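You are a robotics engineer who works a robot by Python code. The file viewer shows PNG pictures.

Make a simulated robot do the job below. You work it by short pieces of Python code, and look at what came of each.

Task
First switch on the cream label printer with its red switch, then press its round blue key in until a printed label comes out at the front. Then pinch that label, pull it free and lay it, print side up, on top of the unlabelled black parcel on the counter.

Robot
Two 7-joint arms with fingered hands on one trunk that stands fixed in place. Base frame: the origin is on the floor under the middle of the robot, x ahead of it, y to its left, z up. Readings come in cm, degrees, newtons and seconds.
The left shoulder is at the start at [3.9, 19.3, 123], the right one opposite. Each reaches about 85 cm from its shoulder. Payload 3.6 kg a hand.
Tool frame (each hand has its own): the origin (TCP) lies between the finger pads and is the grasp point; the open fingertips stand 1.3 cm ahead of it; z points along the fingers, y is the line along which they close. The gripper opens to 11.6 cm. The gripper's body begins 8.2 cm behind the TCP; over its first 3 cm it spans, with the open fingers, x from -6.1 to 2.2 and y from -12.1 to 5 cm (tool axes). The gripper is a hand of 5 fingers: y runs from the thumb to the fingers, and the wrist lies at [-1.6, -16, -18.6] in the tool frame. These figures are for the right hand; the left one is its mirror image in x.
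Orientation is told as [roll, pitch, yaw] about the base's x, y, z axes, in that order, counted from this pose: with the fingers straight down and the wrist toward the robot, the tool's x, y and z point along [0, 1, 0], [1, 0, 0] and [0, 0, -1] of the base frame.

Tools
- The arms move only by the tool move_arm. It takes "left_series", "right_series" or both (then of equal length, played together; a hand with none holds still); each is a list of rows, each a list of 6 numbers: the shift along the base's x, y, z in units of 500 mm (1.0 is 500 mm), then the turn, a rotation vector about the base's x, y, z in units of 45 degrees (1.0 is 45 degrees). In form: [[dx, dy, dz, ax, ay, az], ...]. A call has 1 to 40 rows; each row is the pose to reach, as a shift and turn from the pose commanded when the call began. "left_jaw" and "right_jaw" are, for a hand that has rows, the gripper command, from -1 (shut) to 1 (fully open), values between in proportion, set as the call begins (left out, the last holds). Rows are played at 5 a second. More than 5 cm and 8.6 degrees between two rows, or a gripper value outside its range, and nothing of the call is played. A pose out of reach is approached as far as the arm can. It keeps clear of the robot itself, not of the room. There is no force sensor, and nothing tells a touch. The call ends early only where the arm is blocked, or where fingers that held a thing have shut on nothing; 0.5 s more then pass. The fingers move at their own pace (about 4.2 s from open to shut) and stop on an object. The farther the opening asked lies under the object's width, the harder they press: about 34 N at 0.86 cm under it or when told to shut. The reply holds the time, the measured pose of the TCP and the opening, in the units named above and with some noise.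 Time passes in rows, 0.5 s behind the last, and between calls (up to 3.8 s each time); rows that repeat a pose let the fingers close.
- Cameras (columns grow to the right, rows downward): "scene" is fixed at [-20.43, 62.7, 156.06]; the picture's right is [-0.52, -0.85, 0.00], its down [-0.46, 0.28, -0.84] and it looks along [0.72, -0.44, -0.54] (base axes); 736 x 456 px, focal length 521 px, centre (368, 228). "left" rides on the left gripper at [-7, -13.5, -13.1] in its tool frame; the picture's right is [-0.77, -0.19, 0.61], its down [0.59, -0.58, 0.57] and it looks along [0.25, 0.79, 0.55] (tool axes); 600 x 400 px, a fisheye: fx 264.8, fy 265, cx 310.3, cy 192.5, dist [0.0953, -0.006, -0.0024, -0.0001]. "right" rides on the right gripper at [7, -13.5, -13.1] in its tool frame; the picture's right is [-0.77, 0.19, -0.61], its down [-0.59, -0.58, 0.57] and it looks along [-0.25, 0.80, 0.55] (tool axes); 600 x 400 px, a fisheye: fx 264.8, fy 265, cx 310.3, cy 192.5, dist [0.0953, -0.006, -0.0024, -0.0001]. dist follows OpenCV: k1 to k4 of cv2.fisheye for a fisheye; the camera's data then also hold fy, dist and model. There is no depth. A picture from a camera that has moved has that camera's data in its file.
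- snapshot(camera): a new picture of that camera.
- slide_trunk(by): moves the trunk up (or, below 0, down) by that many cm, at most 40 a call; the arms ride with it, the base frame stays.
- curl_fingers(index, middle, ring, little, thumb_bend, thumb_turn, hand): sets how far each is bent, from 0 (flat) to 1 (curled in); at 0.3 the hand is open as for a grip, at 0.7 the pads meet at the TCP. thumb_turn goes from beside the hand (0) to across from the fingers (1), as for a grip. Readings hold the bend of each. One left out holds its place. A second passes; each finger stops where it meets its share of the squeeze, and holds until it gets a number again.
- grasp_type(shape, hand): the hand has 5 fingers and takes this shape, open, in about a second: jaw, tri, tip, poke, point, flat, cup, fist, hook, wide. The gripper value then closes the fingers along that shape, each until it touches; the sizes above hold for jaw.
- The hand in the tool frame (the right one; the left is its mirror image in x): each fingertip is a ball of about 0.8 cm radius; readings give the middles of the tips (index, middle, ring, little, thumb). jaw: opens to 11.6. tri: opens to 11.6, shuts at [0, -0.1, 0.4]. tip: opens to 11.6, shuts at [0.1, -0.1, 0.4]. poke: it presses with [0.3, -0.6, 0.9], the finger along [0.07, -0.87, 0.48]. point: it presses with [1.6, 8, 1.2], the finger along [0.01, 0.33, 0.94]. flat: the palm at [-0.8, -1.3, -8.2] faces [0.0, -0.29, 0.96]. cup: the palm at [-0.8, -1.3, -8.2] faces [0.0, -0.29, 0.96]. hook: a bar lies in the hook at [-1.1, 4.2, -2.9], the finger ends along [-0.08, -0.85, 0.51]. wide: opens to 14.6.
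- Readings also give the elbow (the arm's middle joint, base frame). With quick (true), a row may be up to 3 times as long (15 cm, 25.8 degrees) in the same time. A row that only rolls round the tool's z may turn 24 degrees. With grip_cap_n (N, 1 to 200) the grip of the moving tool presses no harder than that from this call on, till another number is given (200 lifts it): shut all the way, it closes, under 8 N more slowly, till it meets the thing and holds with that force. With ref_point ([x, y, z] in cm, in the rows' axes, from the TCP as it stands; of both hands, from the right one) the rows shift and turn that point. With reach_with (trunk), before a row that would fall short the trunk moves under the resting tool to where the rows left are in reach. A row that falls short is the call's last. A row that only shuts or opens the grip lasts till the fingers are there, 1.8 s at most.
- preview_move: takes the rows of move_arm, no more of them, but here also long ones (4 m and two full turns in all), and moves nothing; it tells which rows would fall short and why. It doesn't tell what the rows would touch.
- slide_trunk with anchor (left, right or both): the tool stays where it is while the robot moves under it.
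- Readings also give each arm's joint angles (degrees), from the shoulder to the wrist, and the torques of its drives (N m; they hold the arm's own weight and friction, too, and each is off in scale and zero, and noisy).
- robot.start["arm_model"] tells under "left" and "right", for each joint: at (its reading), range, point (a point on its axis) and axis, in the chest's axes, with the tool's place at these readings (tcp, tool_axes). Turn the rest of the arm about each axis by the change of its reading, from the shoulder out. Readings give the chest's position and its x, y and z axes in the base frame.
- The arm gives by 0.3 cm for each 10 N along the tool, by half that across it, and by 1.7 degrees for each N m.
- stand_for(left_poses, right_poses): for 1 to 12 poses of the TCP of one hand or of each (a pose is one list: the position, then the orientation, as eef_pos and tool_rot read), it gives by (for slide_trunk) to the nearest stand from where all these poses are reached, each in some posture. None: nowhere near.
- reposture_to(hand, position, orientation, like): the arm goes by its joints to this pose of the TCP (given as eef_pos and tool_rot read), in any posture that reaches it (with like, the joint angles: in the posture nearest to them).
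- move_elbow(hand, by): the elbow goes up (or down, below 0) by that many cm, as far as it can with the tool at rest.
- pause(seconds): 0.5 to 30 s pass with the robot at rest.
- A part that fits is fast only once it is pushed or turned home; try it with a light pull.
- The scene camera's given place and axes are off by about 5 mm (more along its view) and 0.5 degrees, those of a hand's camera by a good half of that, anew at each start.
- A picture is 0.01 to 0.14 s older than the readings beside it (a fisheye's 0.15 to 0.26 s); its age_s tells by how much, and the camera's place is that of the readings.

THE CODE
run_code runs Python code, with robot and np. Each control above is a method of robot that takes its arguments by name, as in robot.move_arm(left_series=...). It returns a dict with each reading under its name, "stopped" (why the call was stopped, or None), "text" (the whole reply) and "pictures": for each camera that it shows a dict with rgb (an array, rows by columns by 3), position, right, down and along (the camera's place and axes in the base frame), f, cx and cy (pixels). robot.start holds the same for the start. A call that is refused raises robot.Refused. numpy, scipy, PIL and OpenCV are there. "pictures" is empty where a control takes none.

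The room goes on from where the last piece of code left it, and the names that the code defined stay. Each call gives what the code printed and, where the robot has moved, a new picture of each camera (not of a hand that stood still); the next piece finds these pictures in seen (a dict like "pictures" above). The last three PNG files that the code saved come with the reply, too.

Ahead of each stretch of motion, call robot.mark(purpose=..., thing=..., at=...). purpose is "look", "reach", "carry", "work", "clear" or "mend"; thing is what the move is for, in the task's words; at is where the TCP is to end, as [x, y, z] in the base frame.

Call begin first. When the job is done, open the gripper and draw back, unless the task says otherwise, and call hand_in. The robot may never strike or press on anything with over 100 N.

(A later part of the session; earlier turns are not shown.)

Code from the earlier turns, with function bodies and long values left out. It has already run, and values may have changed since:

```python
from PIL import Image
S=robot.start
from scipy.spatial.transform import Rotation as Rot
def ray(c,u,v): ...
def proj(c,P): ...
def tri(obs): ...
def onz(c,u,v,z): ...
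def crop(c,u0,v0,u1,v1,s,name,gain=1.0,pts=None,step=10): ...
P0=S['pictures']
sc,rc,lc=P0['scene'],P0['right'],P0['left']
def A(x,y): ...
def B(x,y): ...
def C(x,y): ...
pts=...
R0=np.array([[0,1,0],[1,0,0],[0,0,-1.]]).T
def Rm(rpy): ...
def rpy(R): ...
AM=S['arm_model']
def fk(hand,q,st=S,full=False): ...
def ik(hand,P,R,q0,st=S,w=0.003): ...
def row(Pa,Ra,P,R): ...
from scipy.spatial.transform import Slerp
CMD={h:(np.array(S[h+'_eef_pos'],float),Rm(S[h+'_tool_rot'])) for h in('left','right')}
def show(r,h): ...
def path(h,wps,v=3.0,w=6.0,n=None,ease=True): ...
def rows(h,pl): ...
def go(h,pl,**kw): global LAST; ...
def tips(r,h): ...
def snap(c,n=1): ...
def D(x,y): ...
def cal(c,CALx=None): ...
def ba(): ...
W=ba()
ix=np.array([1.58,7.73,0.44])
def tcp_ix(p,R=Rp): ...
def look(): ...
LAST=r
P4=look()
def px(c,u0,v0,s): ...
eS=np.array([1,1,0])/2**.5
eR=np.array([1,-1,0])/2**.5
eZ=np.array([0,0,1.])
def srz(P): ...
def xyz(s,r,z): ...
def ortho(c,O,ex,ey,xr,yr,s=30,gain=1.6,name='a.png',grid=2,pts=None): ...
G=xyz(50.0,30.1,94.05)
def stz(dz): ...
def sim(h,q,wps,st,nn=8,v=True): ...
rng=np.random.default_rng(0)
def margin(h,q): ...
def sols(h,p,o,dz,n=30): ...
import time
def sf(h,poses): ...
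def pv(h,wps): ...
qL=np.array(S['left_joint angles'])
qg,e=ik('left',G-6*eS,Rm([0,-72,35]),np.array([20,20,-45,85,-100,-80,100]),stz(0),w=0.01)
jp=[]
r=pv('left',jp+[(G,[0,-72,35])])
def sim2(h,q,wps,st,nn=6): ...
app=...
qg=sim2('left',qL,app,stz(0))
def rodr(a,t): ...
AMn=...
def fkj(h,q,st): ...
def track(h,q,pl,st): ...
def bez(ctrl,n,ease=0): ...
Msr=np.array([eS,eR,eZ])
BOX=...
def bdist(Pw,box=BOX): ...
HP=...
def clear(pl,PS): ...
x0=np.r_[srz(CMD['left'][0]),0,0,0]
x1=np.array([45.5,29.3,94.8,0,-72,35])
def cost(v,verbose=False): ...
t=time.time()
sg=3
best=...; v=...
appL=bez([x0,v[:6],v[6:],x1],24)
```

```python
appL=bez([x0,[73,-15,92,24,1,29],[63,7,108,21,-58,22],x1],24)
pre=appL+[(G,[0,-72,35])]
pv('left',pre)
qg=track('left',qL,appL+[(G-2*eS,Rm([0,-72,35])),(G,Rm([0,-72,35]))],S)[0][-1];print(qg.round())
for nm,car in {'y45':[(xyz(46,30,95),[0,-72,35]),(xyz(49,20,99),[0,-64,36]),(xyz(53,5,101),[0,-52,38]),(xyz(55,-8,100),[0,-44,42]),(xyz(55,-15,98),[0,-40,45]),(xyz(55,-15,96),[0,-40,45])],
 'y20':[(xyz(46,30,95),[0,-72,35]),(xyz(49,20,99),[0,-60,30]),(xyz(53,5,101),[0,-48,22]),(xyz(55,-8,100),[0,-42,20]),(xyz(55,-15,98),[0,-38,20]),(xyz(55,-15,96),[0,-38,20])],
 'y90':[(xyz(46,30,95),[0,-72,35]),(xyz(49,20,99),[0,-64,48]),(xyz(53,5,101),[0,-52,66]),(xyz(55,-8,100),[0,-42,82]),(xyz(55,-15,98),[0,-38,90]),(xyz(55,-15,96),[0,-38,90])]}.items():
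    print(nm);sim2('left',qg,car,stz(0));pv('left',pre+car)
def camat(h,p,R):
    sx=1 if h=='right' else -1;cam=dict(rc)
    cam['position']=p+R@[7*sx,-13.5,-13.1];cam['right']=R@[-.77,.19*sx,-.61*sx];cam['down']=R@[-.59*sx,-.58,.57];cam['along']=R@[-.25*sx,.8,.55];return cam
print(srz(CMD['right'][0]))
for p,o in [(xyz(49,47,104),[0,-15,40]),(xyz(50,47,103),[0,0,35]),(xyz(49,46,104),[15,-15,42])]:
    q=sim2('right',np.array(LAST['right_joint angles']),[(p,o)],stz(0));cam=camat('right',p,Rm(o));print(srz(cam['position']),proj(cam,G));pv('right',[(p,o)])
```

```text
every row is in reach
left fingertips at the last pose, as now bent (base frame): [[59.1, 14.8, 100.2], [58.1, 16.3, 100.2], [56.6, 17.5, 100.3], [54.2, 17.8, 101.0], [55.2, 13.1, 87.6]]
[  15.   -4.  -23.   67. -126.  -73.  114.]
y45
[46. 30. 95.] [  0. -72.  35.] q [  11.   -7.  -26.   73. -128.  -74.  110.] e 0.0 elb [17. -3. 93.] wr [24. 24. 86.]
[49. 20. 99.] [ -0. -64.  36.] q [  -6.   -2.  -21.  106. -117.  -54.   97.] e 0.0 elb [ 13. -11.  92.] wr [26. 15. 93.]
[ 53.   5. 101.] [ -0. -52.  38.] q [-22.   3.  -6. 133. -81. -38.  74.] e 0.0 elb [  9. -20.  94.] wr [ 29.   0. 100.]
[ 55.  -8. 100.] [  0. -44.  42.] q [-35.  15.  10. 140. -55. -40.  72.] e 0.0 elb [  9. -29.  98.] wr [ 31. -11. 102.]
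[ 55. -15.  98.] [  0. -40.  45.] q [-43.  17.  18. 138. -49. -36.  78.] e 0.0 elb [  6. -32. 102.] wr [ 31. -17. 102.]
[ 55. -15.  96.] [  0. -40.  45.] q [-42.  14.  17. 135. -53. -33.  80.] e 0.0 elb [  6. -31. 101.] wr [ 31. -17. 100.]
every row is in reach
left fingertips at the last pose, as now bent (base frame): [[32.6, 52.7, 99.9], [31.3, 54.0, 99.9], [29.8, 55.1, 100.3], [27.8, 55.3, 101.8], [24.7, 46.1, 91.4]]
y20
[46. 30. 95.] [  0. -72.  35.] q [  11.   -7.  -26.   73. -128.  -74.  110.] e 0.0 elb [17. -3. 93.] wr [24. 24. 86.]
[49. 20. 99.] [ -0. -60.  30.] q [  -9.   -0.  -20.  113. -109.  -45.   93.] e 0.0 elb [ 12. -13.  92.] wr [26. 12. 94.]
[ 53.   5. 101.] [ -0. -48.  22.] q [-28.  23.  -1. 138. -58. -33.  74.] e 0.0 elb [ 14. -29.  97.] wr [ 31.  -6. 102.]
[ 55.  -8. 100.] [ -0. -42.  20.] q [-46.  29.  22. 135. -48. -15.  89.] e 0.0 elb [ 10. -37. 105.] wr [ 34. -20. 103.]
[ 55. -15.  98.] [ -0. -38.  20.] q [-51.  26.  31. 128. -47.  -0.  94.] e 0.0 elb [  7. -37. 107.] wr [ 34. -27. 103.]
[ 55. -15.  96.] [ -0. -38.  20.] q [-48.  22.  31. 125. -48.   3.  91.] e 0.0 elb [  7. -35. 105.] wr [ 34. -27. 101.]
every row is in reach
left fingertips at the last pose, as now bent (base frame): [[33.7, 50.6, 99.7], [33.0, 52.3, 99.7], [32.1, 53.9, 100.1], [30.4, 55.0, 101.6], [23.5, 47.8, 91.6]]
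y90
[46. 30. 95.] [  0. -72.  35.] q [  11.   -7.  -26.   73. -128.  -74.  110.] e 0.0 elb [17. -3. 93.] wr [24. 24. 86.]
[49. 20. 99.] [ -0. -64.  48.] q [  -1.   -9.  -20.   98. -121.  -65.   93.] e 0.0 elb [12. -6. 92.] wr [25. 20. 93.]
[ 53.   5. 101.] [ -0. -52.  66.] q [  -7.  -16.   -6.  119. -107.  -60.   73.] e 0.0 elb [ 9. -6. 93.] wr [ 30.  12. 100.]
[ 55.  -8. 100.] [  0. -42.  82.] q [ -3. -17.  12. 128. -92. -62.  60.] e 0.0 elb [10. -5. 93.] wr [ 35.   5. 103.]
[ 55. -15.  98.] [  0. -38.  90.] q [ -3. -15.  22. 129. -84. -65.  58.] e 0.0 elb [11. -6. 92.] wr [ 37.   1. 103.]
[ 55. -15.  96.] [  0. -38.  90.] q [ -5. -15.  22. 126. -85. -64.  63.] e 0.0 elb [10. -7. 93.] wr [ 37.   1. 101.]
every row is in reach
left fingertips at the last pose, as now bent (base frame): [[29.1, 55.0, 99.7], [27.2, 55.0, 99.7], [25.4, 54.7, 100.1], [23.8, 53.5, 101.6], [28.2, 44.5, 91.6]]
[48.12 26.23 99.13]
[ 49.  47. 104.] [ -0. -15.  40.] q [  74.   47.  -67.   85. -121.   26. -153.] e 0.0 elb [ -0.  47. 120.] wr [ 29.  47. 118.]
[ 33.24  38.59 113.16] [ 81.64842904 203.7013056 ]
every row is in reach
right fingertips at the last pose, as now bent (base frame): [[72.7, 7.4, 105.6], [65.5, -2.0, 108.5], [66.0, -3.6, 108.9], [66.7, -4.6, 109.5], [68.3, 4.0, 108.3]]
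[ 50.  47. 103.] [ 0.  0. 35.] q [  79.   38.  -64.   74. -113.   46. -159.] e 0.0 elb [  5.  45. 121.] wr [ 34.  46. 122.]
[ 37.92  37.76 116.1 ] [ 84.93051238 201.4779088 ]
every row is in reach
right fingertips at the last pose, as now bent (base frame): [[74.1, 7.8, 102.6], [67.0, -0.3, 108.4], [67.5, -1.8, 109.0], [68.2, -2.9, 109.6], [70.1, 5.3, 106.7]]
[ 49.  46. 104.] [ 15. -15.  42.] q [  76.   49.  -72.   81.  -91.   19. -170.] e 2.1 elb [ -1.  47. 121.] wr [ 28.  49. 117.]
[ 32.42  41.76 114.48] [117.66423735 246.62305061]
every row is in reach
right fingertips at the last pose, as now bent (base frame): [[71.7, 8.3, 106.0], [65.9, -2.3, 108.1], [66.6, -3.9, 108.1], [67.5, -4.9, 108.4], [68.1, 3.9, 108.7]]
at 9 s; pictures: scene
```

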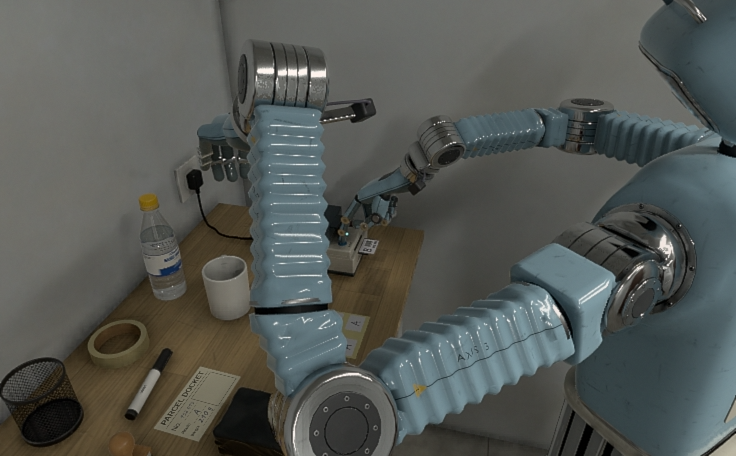

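```python
xr0=np.r_[srz(CMD['right'][0]),0,15,30]
pl=bez([xr0,[47.8,26.2,106,0,15,30],[48,36,105,0,0,35],[49,47,104,0,-15,40]],11,ease=0.4)
for p,R in pl: print(srz(p+R@ix),end=' ')
robot.mark(purpose='clear',thing='round blue key of the label printer',at=pl[-1][0].round(1).tolist())
r=go('right',pl)
robot.mark(purpose='reach',thing='printed label',at=G.round(1).tolist())
r=robot.grasp_type(shape='tip',hand='left');LAST=r;show(r,'left')
P5=look()
crop(P5['right'],20,130,170,260,7,'b.png',1.5)
```

```text
[55.59 26.69 97.81] [55.56 27.01 99.  ] [ 55.58  27.74 100.3 ] [ 55.65  29.1  101.62] [ 55.79  31.2  102.82] [ 55.98  33.93 103.76] [ 56.18  36.95 104.43] [ 56.35  39.84 104.89] [ 56.5   42.33 105.19] [ 56.6   44.36 105.41] [ 56.69  46.09 105.58] stopped: None t 12.1
  eef_pos [68.08, 1.44, 103.96]
  tool_rot [0.1, -14.8, 39.7]
  gripper_width 0.0
  bend [0.23, 1.0, 1.0, 1.0, 1.0, 0.88]
  fingertips [[1.6, 7.73, 0.57], [-1.02, -2.72, -5.39], [-2.52, -3.11, -6.02], [-3.81, -3.23, -6.64], [1.81, 2.96, -3.69]]
  joint angles [71.9, 46.3, -64.1, 84.6, -121.1, 28.3, -155.6]
  joint torques [18.21, 4.8, 8.77, 0.73, -0.63, -1.38, 0.32]
  elbow [33.46, -33.63, 119.03]
stopped: None t 13.0
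  eef_pos [38.12, 44.01, 124.07]
  tool_rot [0.0, -0.1, 0.1]
  gripper_width 10.64
  bend [0.3, 0.91, 0.91, 0.92, 0.37, 0.98]
  fingertips [[-0.04, 6.57, 0.4], [1.03, -1.99, -3.94], [2.64, -2.55, -4.34], [3.78, -2.85, -5.26], [0.0, -6.7, 0.3]]
  joint angles [-0.3, 79.6, 56.6, 114.3, 85.9, -96.3, 15.6]
  joint torques [5.67, 13.65, 5.6, 0.18, -0.4, 1.41, -0.06]
  elbow [5.18, 50.39, 119.7]
at 13 s; pictures: scene, right, left, b.png
```

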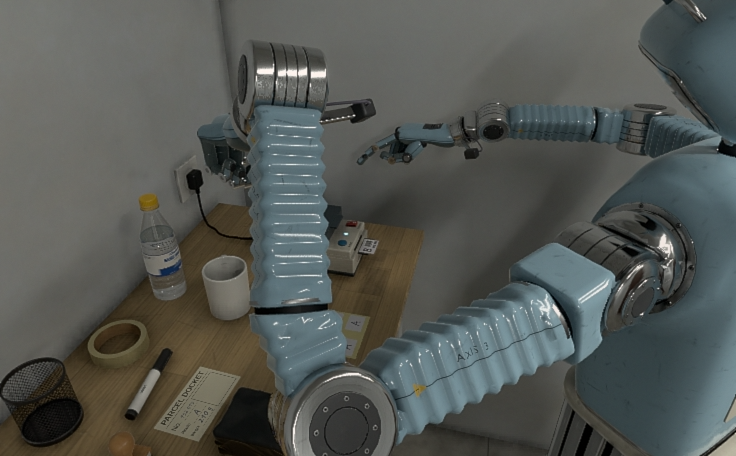

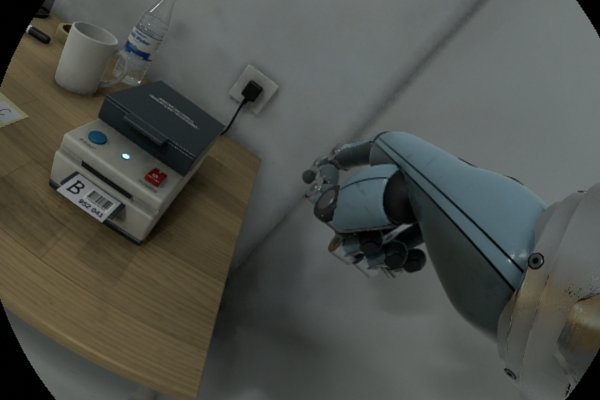

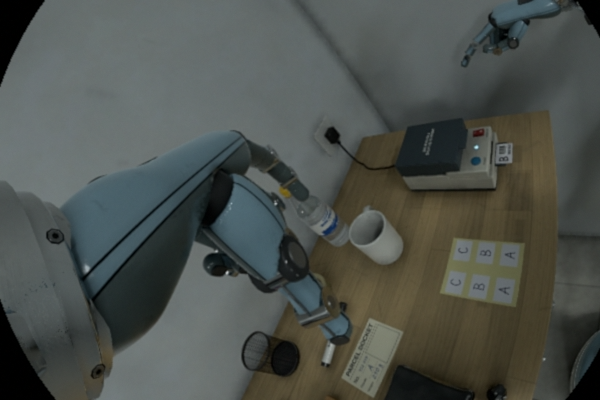

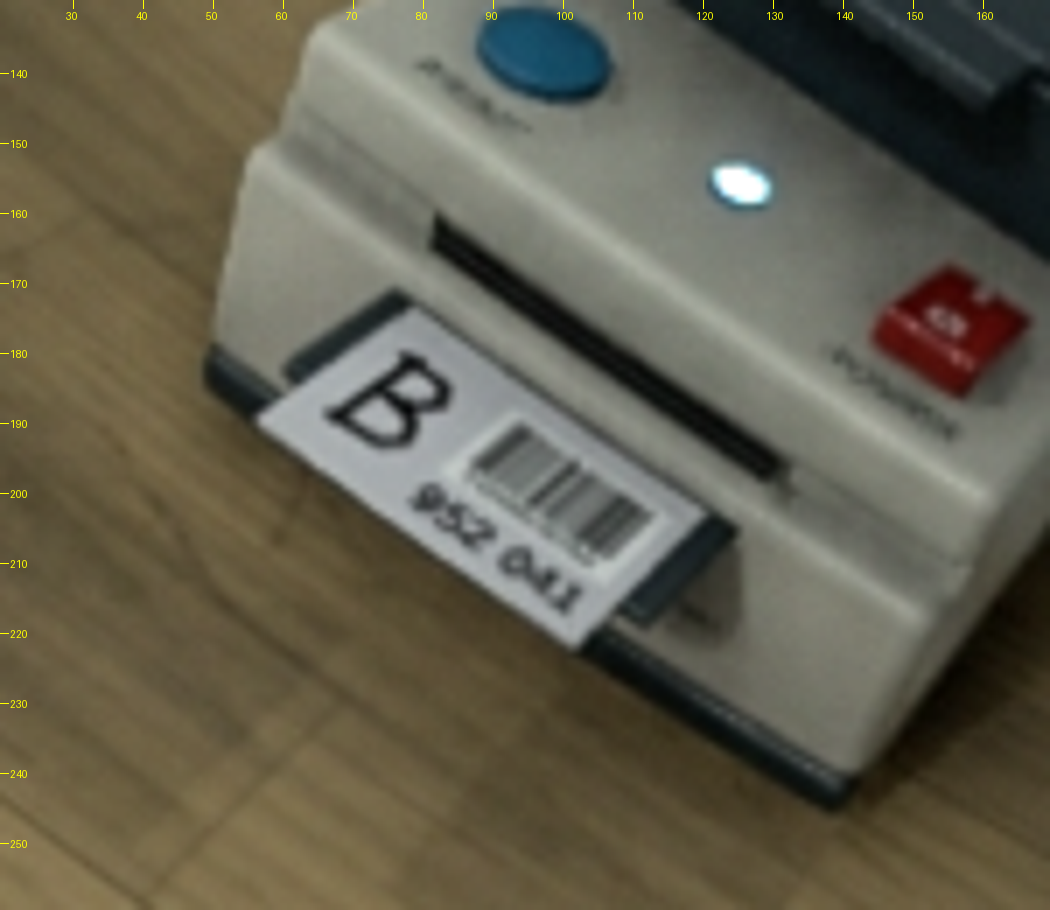

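```python
appL=bez([x0,[73,-15,92,24,1,29],[63,7,108,21,-58,22],x1],26,ease=0.25)
Q,PS=track('left',qL,appL,S);c_,ce_=clear(appL,PS);print(c_.round(1),ce_.round(1));print(srz(appL[18][0]),Q[18].round())
rr=pv('left',appL+[(G,[0,-72,35])])
if 'every row is in reach' in rr['text']:
    r=go('left',appL[:19],left_jaw=-0.58)
    P6=look()
    for k in P6: Image.fromarray(np.clip(P6[k]['rgb']*1.4,0,255).astype(np.uint8)).resize((P6[k]['rgb'].shape[1]*2,P6[k]['rgb'].shape[0]*2),Image.BICUBIC).save(f's_{k}.png')
```

```text
[18.8 16.9 15.5 14.4 13.7 13.1 12.2 11.1 10.   9.   7.9  6.9  6.1  5.7
  6.   6.7  6.1  5.1  4.4  4.3  4.2  2.2  1.9  3.2  2.7  1.6] [10.9  9.4  8.   6.9  6.   5.3  4.7  4.3  4.   4.1  4.8  4.7  5.8  8.1
 10.2 10.8 11.9 13.1 13.7 13.9 14.1 14.3 14.6 15.  15.4 16. ]
[ 56.16  14.37 100.21] [ -6.  -1.  -7. 116. -96. -40.  76.]
every row is in reach
left fingertips at the last pose, as now bent (base frame): [[58.6, 15.5, 100.2], [52.3, 12.2, 93.4], [50.6, 13.1, 93.0], [49.0, 13.3, 93.2], [55.2, 13.1, 87.6]]
stopped: None t 18.1
  eef_pos [49.91, 29.47, 99.86]
  tool_rot [11.1, -56.4, 28.9]
  gripper_width 2.7
  bend [0.61, 0.92, 0.95, 0.96, 0.6, 1.0]
  fingertips [[-0.02, 1.99, 0.53], [0.98, -1.98, -4.27], [2.66, -2.71, -5.07], [3.71, -2.93, -5.99], [-0.09, -2.16, 0.35]]
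  joint angles [-3.7, 13.8, -17.7, 115.9, -87.2, -55.9, 76.3]
  joint torques [5.67, 1.97, 2.1, 7.63, -1.36, 0.29, 0.03]
  elbow [2.5, 25.88, 92.26]
at 18 s; pictures: scene, left, s_scene.png, s_right.png, s_left.png
```

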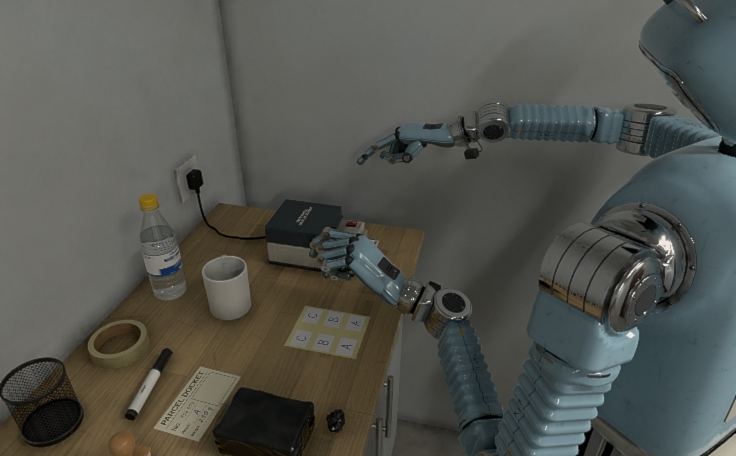

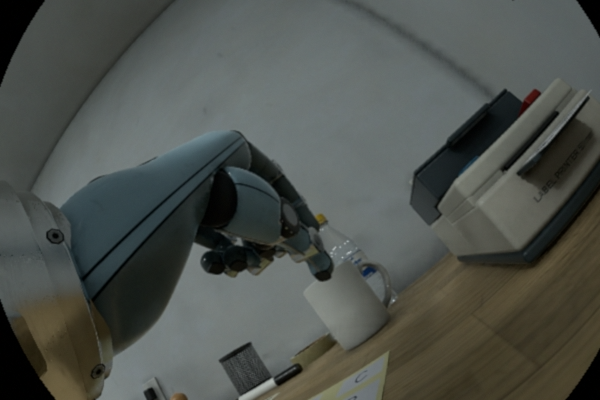

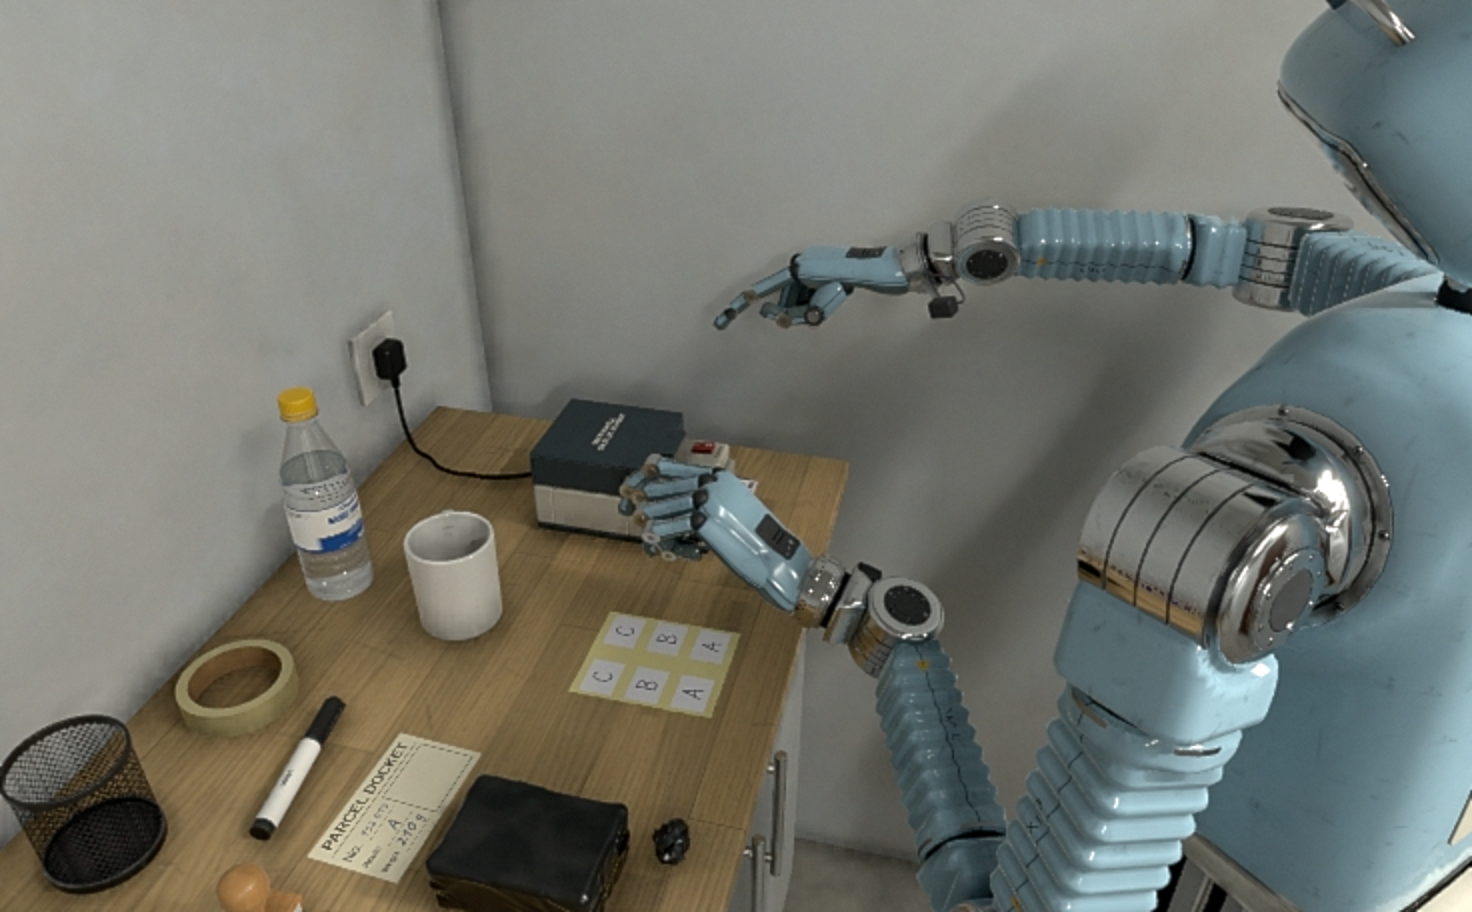

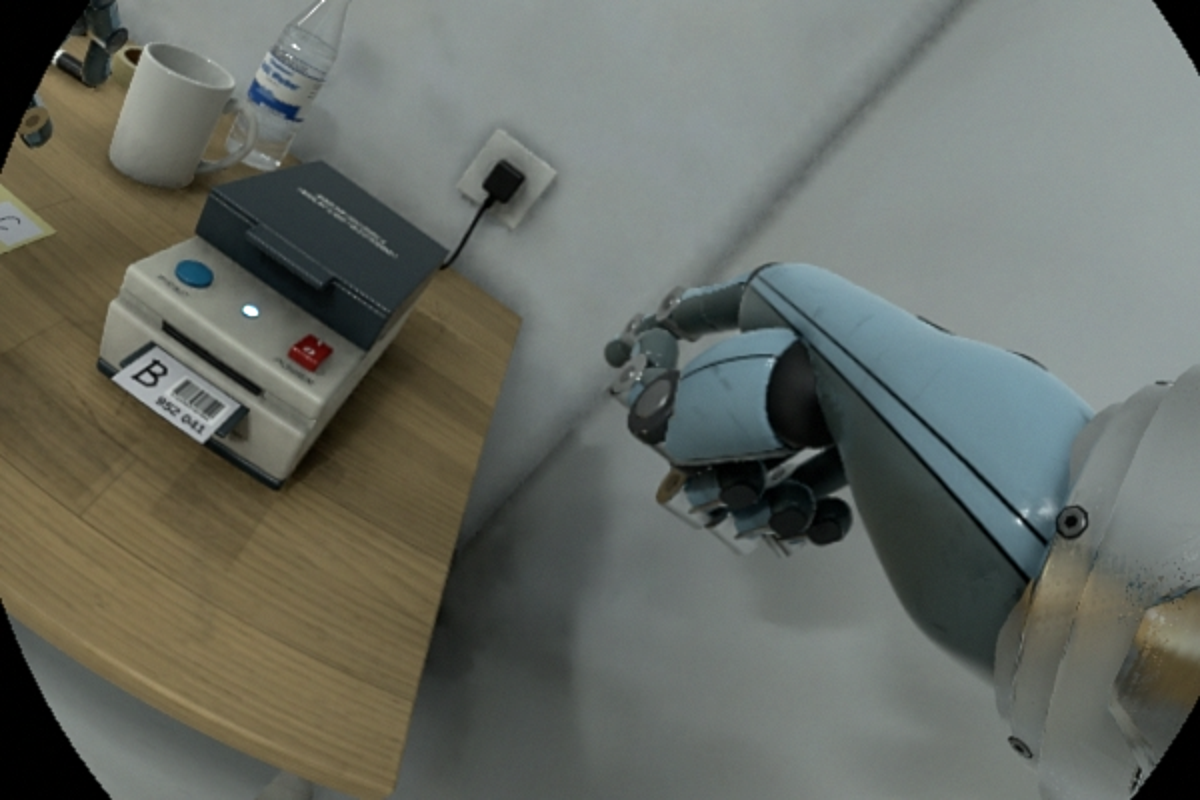

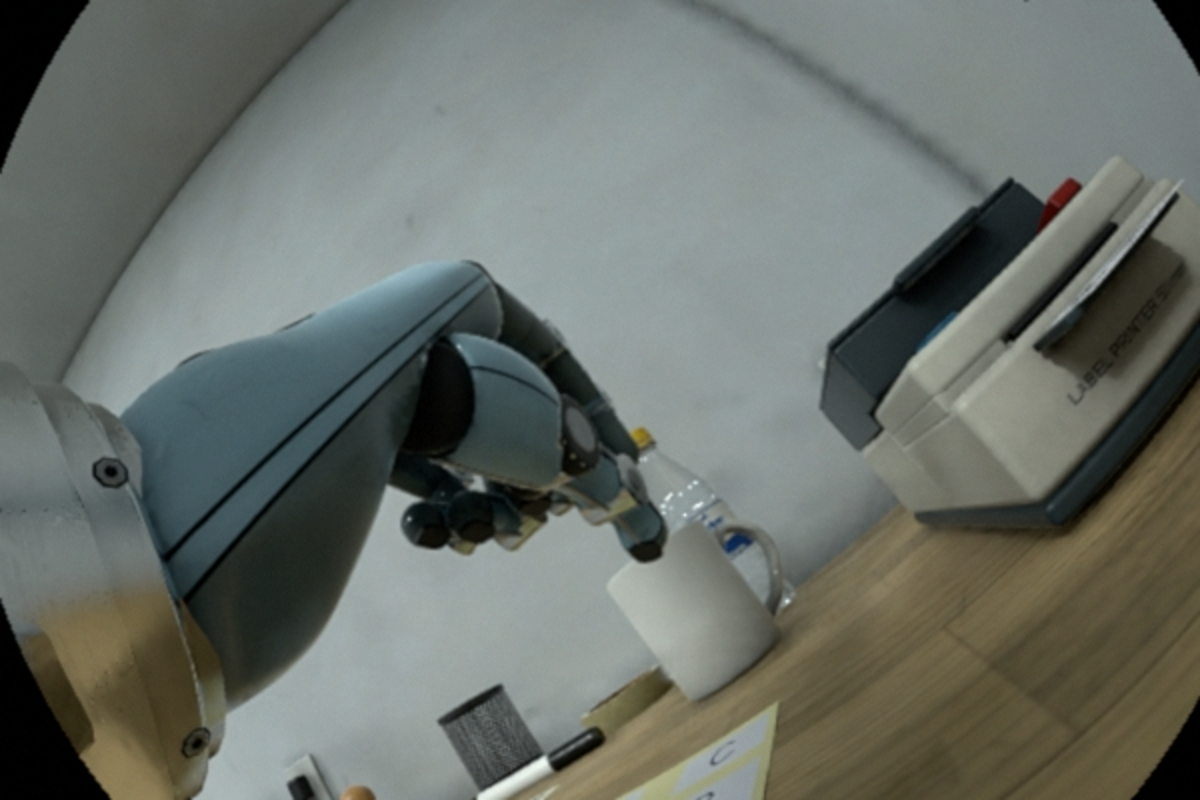

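```python
rs=robot.snapshot(camera='left');print(rs.keys());print(rs['text'][:600])
print(CMD['left'][0],rpy(CMD['left'][1]),srz(P6['left']['position']))
Lc=[xyz(49.12,27.56,94.05),xyz(49.12,32.6,94.05),xyz(52.3,27.57,94.05),xyz(52.3,32.6,94.05),W['trayFL'],W['trayFR'],W['trayBL'],W['slotL'],W['slotR'],W['lidFR']]
crop(P6['left'],490,70,600,190,9,'a.png',1.8,Lc)
crop(P6['right'],40,150,140,240,10,'b.png',1.5,Lc)
crop(P6['scene'],200,370,350,456,8,'c.png',2.2)
```

```text
dict_keys(['stopped', 'text', 'taken', 'pictures'])
taken
[ 49.87608983  29.54812346 100.21112458] [ 11.51405366 -56.49945141  28.5280837 ] [37.25 18.69 94.88]
at 18 s; pictures: a.png, b.png, c.png
```

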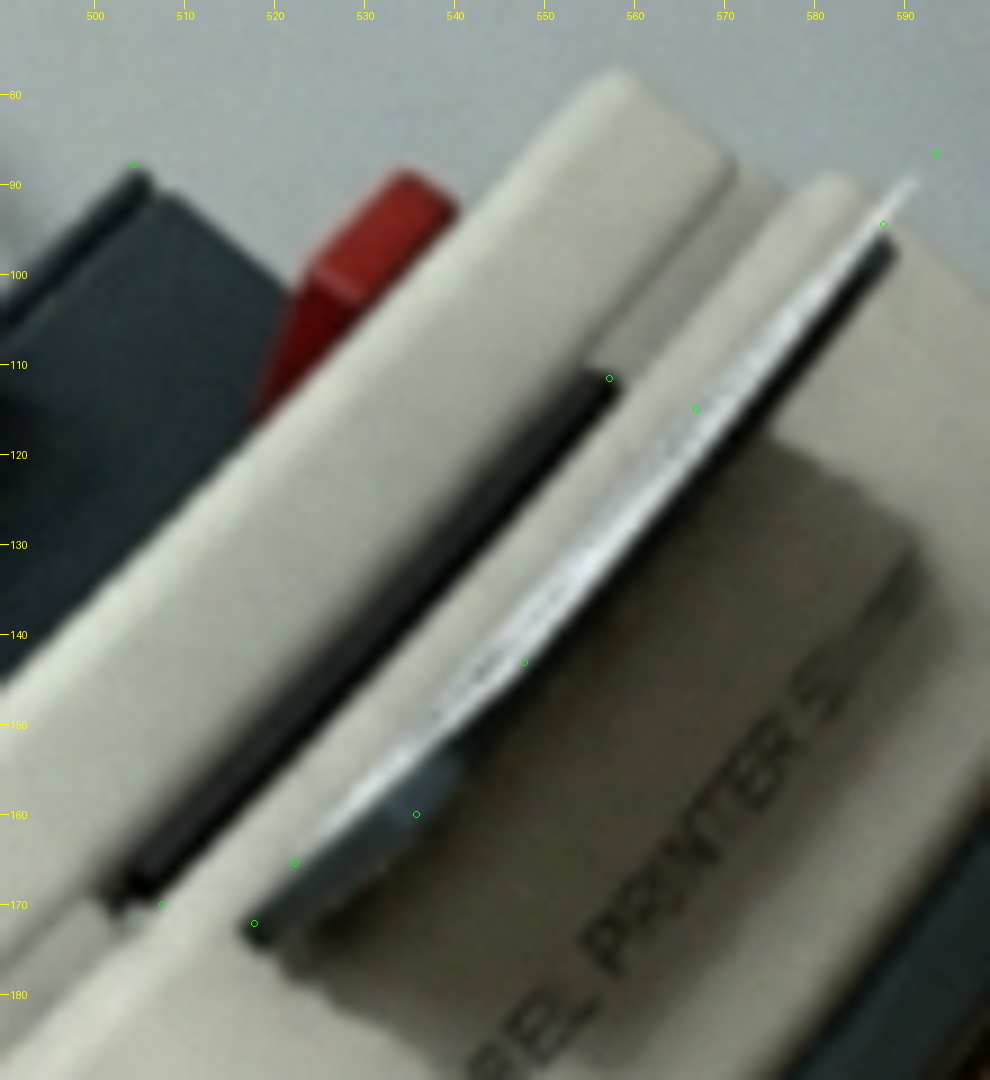

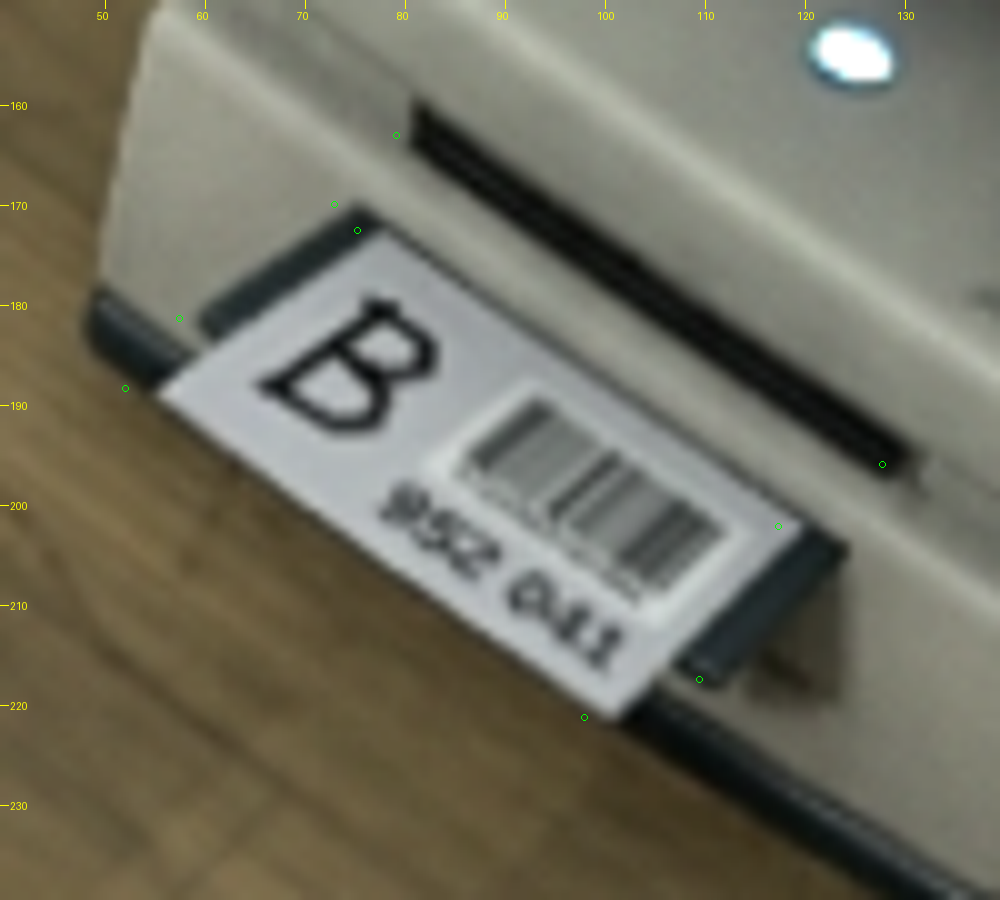

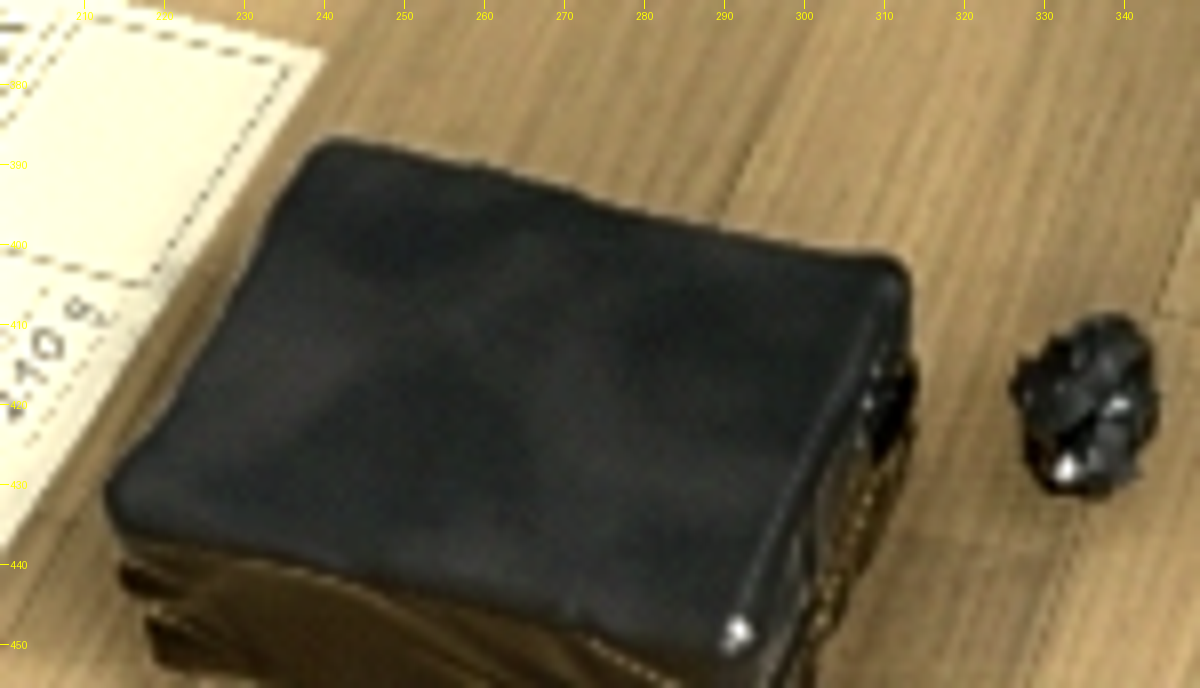

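```python
def avgpose(p,c,n=8):
    a=snap(c,n);q=dict(p)
    for k in ('position','right','down','along'): q[k]=a[k]
    q['name']=c;return q
l6=avgpose(P6['left']['raw'],'left');r6=avgpose(P6['right']['raw'],'right')
print(l6['position']-P6['left']['raw']['position'],r6['position']-P6['right']['raw']['position'])
def tool_from_cam(c,h):
    sx=1 if h=='right' else -1
    Mt=Rm(S[h+'_tool_rot']).T@np.array([P0[h]['right'],P0[h]['down'],P0[h]['along']]).T
    R=np.array([c['right'],c['down'],c['along']]).T@Mt.T
    return c['position']-R@np.array([7*sx,-13.45,-13.08]),R
p,R=tool_from_cam(l6,'left');print('left now',p.round(2),rpy(R).round(1))
a=px(P4['scene']['raw'],335,215,15);b=px(P4['right']['raw'],265,185,10);c=px(P4['left']['raw'],465,120,15)
e=px(l6,490,70,9);f=px(r6,40,150,10)
pts['LFL']=[a(584,585),b(261,628),c(707,648),f(156,393),e(523,667)]
pts['LFR']=[a(662,382),b(682,773),c(712,349),f(614,720),e(918,175)]
pts['LBL']=[a(358,552),b(312,335),c(462,657),f(384,230),e(300,858)]
pts['trayBL'].append(f(360,203));pts['trayBR'].append(f(850,545));pts['slotL']+= [f(413,122),e(125,900)];pts['slotR']+=[f(908,463),e(610,378)]
pts['lamp'].append(f(852,54));pts['lidFR'].append(e(140,168))
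W=ba()
for k in ('LFL','LFR','LBL','trayFL','trayFR','trayBL','tableFR','sheetFR','dk2'): print(k,srz(W[k]))
scc,lcc=cal(sc),cal(lc)
g=px(scc,200,370,8)
print(tri([g(893,262),(lcc,471.5,390.5)]),tri([g(325,140),(lcc,399,364.5)]))
for z in (93.5,93.9): print([srz(onz(*g(*p),z)) for p in [(320,137),(105,510),(735,645),(900,260)]])
print([srz(onz(*g(*p),89.5)) for p in [(160,665),(912,470),(810,660)]])
```

```text
[ 0.00000000e+00 -1.77635684e-15  0.00000000e+00] [ 0.00000000e+00 -4.44089210e-16  1.42108547e-14]
left now [49.8  29.54 99.85] [ 11.1 -56.6  28.8]
scene [ 0.27  0.18 -0.13  0.31  0.01 -0.76]
left [-0.04 -0.06 -0.03 -0.05  0.06 -0.2 ]
right [-0.14  0.22 -0.13 -0.06  0.19 -0.78]
blue [58.06 20.62 96.43] [0.1  0.07 0.14]
lamp [60.74 18.29 96.32] [0.07 0.07 0.1 ]
I [63.74 15.87 97.03] [0.13 0.07 0.16]
O [62.78 14.91 96.79] [0.13 0.07 0.16]
trayFL [54.69 16.4  93.87] [0.09 0.07 0.15]
trayFR [58.9  12.19 93.97] [0.12 0.07 0.17]
trayBL [56.28 17.98 93.95] [0.07 0.07 0.1 ]
trayBR [60.53 13.81 93.94] [0.08 0.07 0.1 ]
slotL [56.73 18.53 94.59] [0.06 0.06 0.08]
slotR [61.01 14.23 94.61] [0.07 0.06 0.07]
deckFL [54.75 20.7  96.19] [0.12 0.08 0.16]
deckFR [63.18 12.39 96.2 ] [0.14 0.07 0.17]
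footFL [54.28 20.18 89.92] [0.13 0.09 0.19]
lidFR [66.95 15.99 99.39] [0.1  0.07 0.08]
tableFR [61.9  -3.83 89.17] [0.21 0.17 0.28]
tableBR [99.65 34.25 89.59] [0.44 0.15 0.32]
sheetFR [42.39 23.36 89.47] [0.1  0.09 0.18]
dk1 [46.64 54.55 89.56] [0.26 0.16 0.37]
dk2 [40.93 49.46 89.57] [0.21 0.14 0.35]
dk3 [32.38 58.94 89.47] [0.18 0.18 0.34]
LFL [54.23 15.24 93.98] [0.07 0.06 0.08]
LFR [57.84 11.71 94.  ] [0.07 0.06 0.07]
LBL [56.51 17.49 94.01] [0.07 0.06 0.08]
rms 0.49355946878007945 [ 0.5 -0.   0.1  1.3  1.6  0.6]
LFL [49.12 27.57 93.98]
LFR [49.18 32.62 94.  ]
LBL [52.32 27.59 94.01]
trayFL [50.27 27.07 93.87]
trayFR [50.27 33.03 93.97]
trayBL [52.51 27.08 93.95]
tableFR [41.06 46.48 89.17]
sheetFR [46.49 13.46 89.47]
dk2 [63.91 -6.03 89.57]
(array([26.8 , 42.95, 93.7 ]), [[1.0, 0.1], [-1.1, -0.1]]) (array([34.87, 51.06, 93.87]), [[0.1, 0.0], [-0.1, -0.0]])
[array([ 61.09, -11.12,  93.5 ]), array([ 61.12, -19.59,  93.5 ]), array([ 49.54, -19.45,  93.5 ]), array([ 49.43, -11.21,  93.5 ])]
[array([ 60.89, -11.43,  93.9 ]), array([ 60.92, -19.83,  93.9 ]), array([ 49.42, -19.69,  93.9 ]), array([ 49.29, -11.52,  93.9 ])]
[array([ 60.65, -19.74,  89.5 ]), array([ 48.92, -12.67,  89.5 ]), array([ 49.41, -16.87,  89.5 ])]
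at 18 s; pictures: none, as the robot has not moved
```

```python
print(LAST['chest position'],LAST['chest axes'],LAST['right_eef_pos'])
Og=[0,-77,40];Rg=Rm(Og)
xa=np.r_[srz(CMD['left'][0]),rpy(CMD['left'][1])]
pl=bez([xa,[51,19,99.5,8,-64,32],[43.5,28.5,96,2,-75,39],[46.9,29.9,94.4,*Og]],11,ease=0.35)
BOX=np.vstack([BOX,[49.1,52.5,27,33,93.6,94.1]])
HP=np.array([[0,-2,.4,.9],[0,2,.4,.9],[0,-3.3,-4.5,1.5],[0,-3.8,-9,1.6],[3.5,-8,-11.5,2],[-1,-8,-11.5,2],[1.6,-11.5,-14.5,4],[1.6,-16,-18.6,6],[-7,-13.5,-13.1,2.5]])
for p,R in pl: print(srz(p),(bdist(p+HP[:,:3]@R.T,BOX)-HP[:,3]).round(1))
car=[(xyz(46,30,95),Og),(xyz(49,20,100),[0,-64,40]),(xyz(53,5,101),[0,-52,42]),(xyz(54,-8,100),[0,-44,44]),(xyz(54,-15,98),[0,-38,45]),(xyz(54,-15,96),[0,-38,45])]
rr=pv('left',pl+[(xyz(49.4,30.1,94),Og)]+car)
if 'every row is in reach' in rr['text']:
    r=go('left',pl,left_jaw=-0.72)
    print(srz(np.array(r['left_eef_pos'])),[srz(t) for t in tips(r,'left')])
    P7=look();TT=tips(r,'left')
    crop(P7['right'],0,130,150,290,6,'b.png',1.6,[TT[0],TT[4],W['LFL'],W['LFR']])
    crop(P7['scene'],335,200,435,300,10,'a.png',1.6,[TT[0],TT[4],W['LFL'],W['LFR']])
```

```text
[1.91, 0.02, 123.13] [[0.9979, 0.0, -0.0647], [0.0, 1.0, 0.0], [0.0647, 0.0, 0.9979]] [68.08, 1.43, 103.94]
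[ 55.2   15.27 100.05] [ 7.7  7.8  8.6 10.4  8.1  7.7  5.4  5.8  4.5]
[54.04 16.41 99.8 ] [7.1 6.9 8.1 9.9 7.4 7.1 5.2 6.2 4.8]
[52.6  17.95 99.4 ] [5.5 6.1 7.3 9.2 6.7 6.5 5.2 6.9 5.3]
[50.9  19.92 98.82] [3.8 4.8 6.8 8.1 6.  6.  5.5 7.8 6.1]
[49.13 22.18 98.06] [3.2 3.5 5.7 7.  5.7 5.9 6.1 8.9 7.2]
[47.6  24.47 97.21] [ 2.4  3.7  4.6  6.2  5.8  6.   6.9 10.1  8.3]
[46.56 26.47 96.38] [ 1.9  3.5  3.6  5.6  5.9  6.3  7.5 10.7  9. ]
[46.09 27.97 95.67] [ 2.3  3.1  2.7  5.1  5.9  6.3  7.8 10.9  9.1]
[46.09 28.96 95.12] [ 2.3  2.7  2.   4.5  5.7  6.1  7.6 10.7  8.9]
[46.4  29.56 94.71] [ 2.   2.2  1.6  3.9  5.3  5.7  7.2 10.2  8.5]
[46.9 29.9 94.4] [1.7 1.7 1.2 3.3 4.8 5.1 6.6 9.6 8. ]
every row is in reach
left fingertips at the last pose, as now bent (base frame): [[28.8, 50.1, 96.9], [23.9, 46.6, 98.1], [21.9, 46.9, 98.4], [20.7, 47.2, 99.0], [26.5, 47.6, 94.4]]
stopped: None t 20.7
  eef_pos [54.39, 12.01, 94.38]
  tool_rot [-0.1, -76.9, 40.0]
  gripper_width 1.52
  bend [0.64, 0.92, 0.95, 0.96, 0.65, 1.0]
  fingertips [[-0.02, 1.71, 0.49], [0.92, -2.12, -4.08], [2.47, -2.66, -5.11], [3.71, -2.93, -5.99], [-0.06, -1.75, 0.4]]
  joint angles [24.0, 1.9, -43.6, 59.7, -109.3, -95.1, 107.7]
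  joint torques [10.55, -2.89, 1.14, 6.26, -1.37, -0.44, 0.02]
  elbow [17.02, 17.03, 94.15]
[46.95 29.97 94.38] [array([47.81, 30.06, 95.93]), array([42.6 , 28.66, 93.24]), array([41.61, 27.01, 92.95]), array([40.81, 25.7 , 92.88]), array([46.94, 30.03, 92.58])]
at 21 s; pictures: scene, left, b.png, a.png
```

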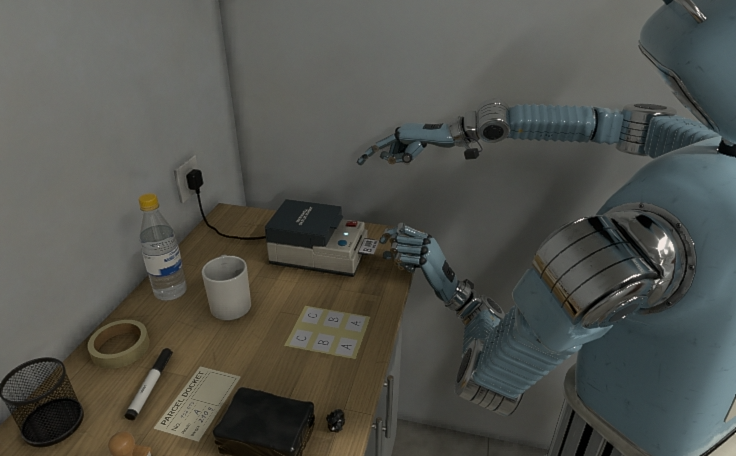

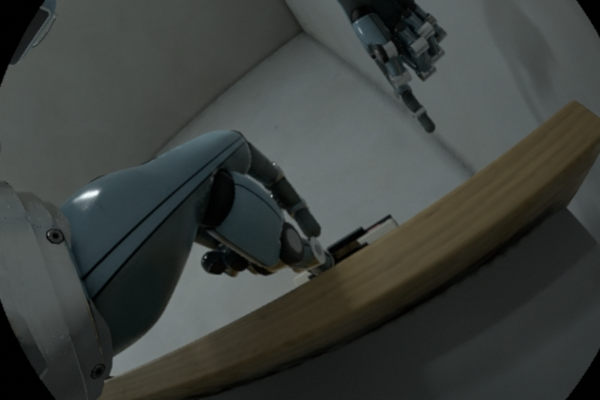

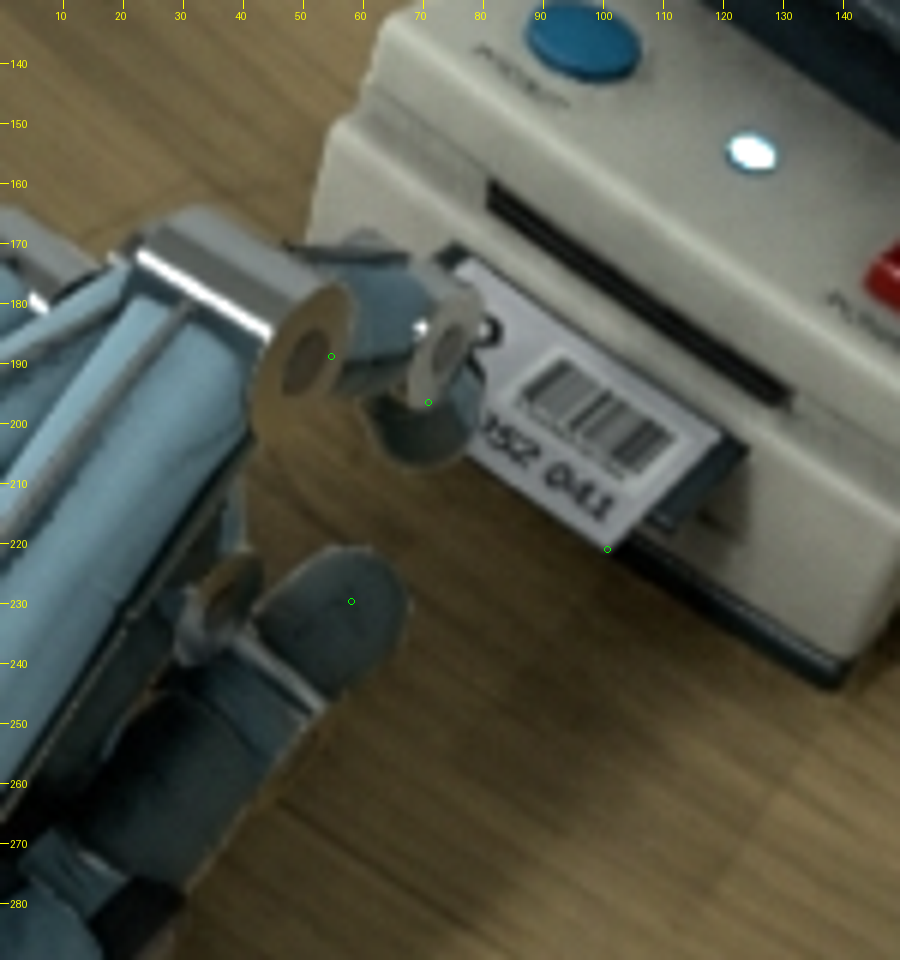

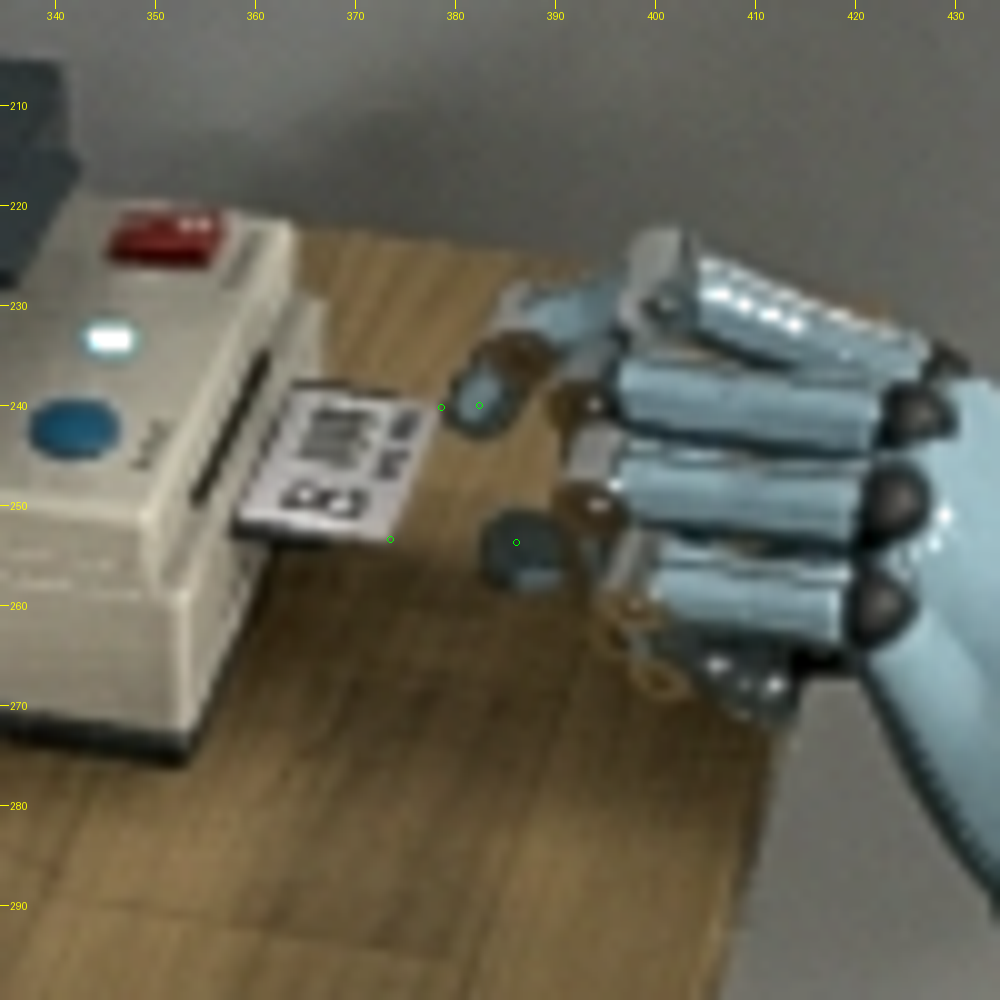

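```python
Gp=xyz(49.33,30.0,94.1)
robot.mark(purpose='reach',thing='printed label',at=Gp.round(1).tolist())
pl=[(xyz(*p),Rg) for p in [(47.5,29.93,94.22),(48.2,29.96,94.12),(48.8,30,94.1),(49.15,30,94.1),(49.33,30.0,94.1)]]
r=go('left',pl)
def rep(r):
    global P7,TT
    TT=tips(r,'left');print('tcp',srz(np.array(r['left_eef_pos'])),'index',srz(TT[0]),'thumb',srz(TT[4]))
    P7=look()
rep(r)
crop(P7['right'],20,140,150,260,8,'b.png',1.6,[TT[0],TT[4],W['LFL'],W['LFR']])
crop(P7['scene'],340,210,410,280,13,'a.png',1.6,[TT[0],TT[4],W['LFL'],W['LFR']])
```

```text
stopped: None t 21.9
  eef_pos [56.1, 13.56, 94.05]
  tool_rot [-0.1, -76.8, 40.0]
  gripper_width 1.52
  bend [0.64, 0.92, 0.95, 0.96, 0.65, 1.0]
  fingertips [[-0.02, 1.71, 0.49], [0.92, -2.12, -4.08], [2.47, -2.66, -5.11], [3.71, -2.93, -5.99], [-0.06, -1.75, 0.4]]
  joint angles [25.9, 2.8, -42.2, 56.6, -107.8, -94.1, 110.6]
  joint torques [11.37, -1.26, 1.59, 6.27, -1.3, -0.49, -0.02]
  elbow [18.11, 17.66, 94.64]
tcp [49.26 30.08 94.05] index [50.12 30.18 95.6 ] thumb [49.24 30.14 92.25]
at 22 s; pictures: scene, left, b.png, a.png
```

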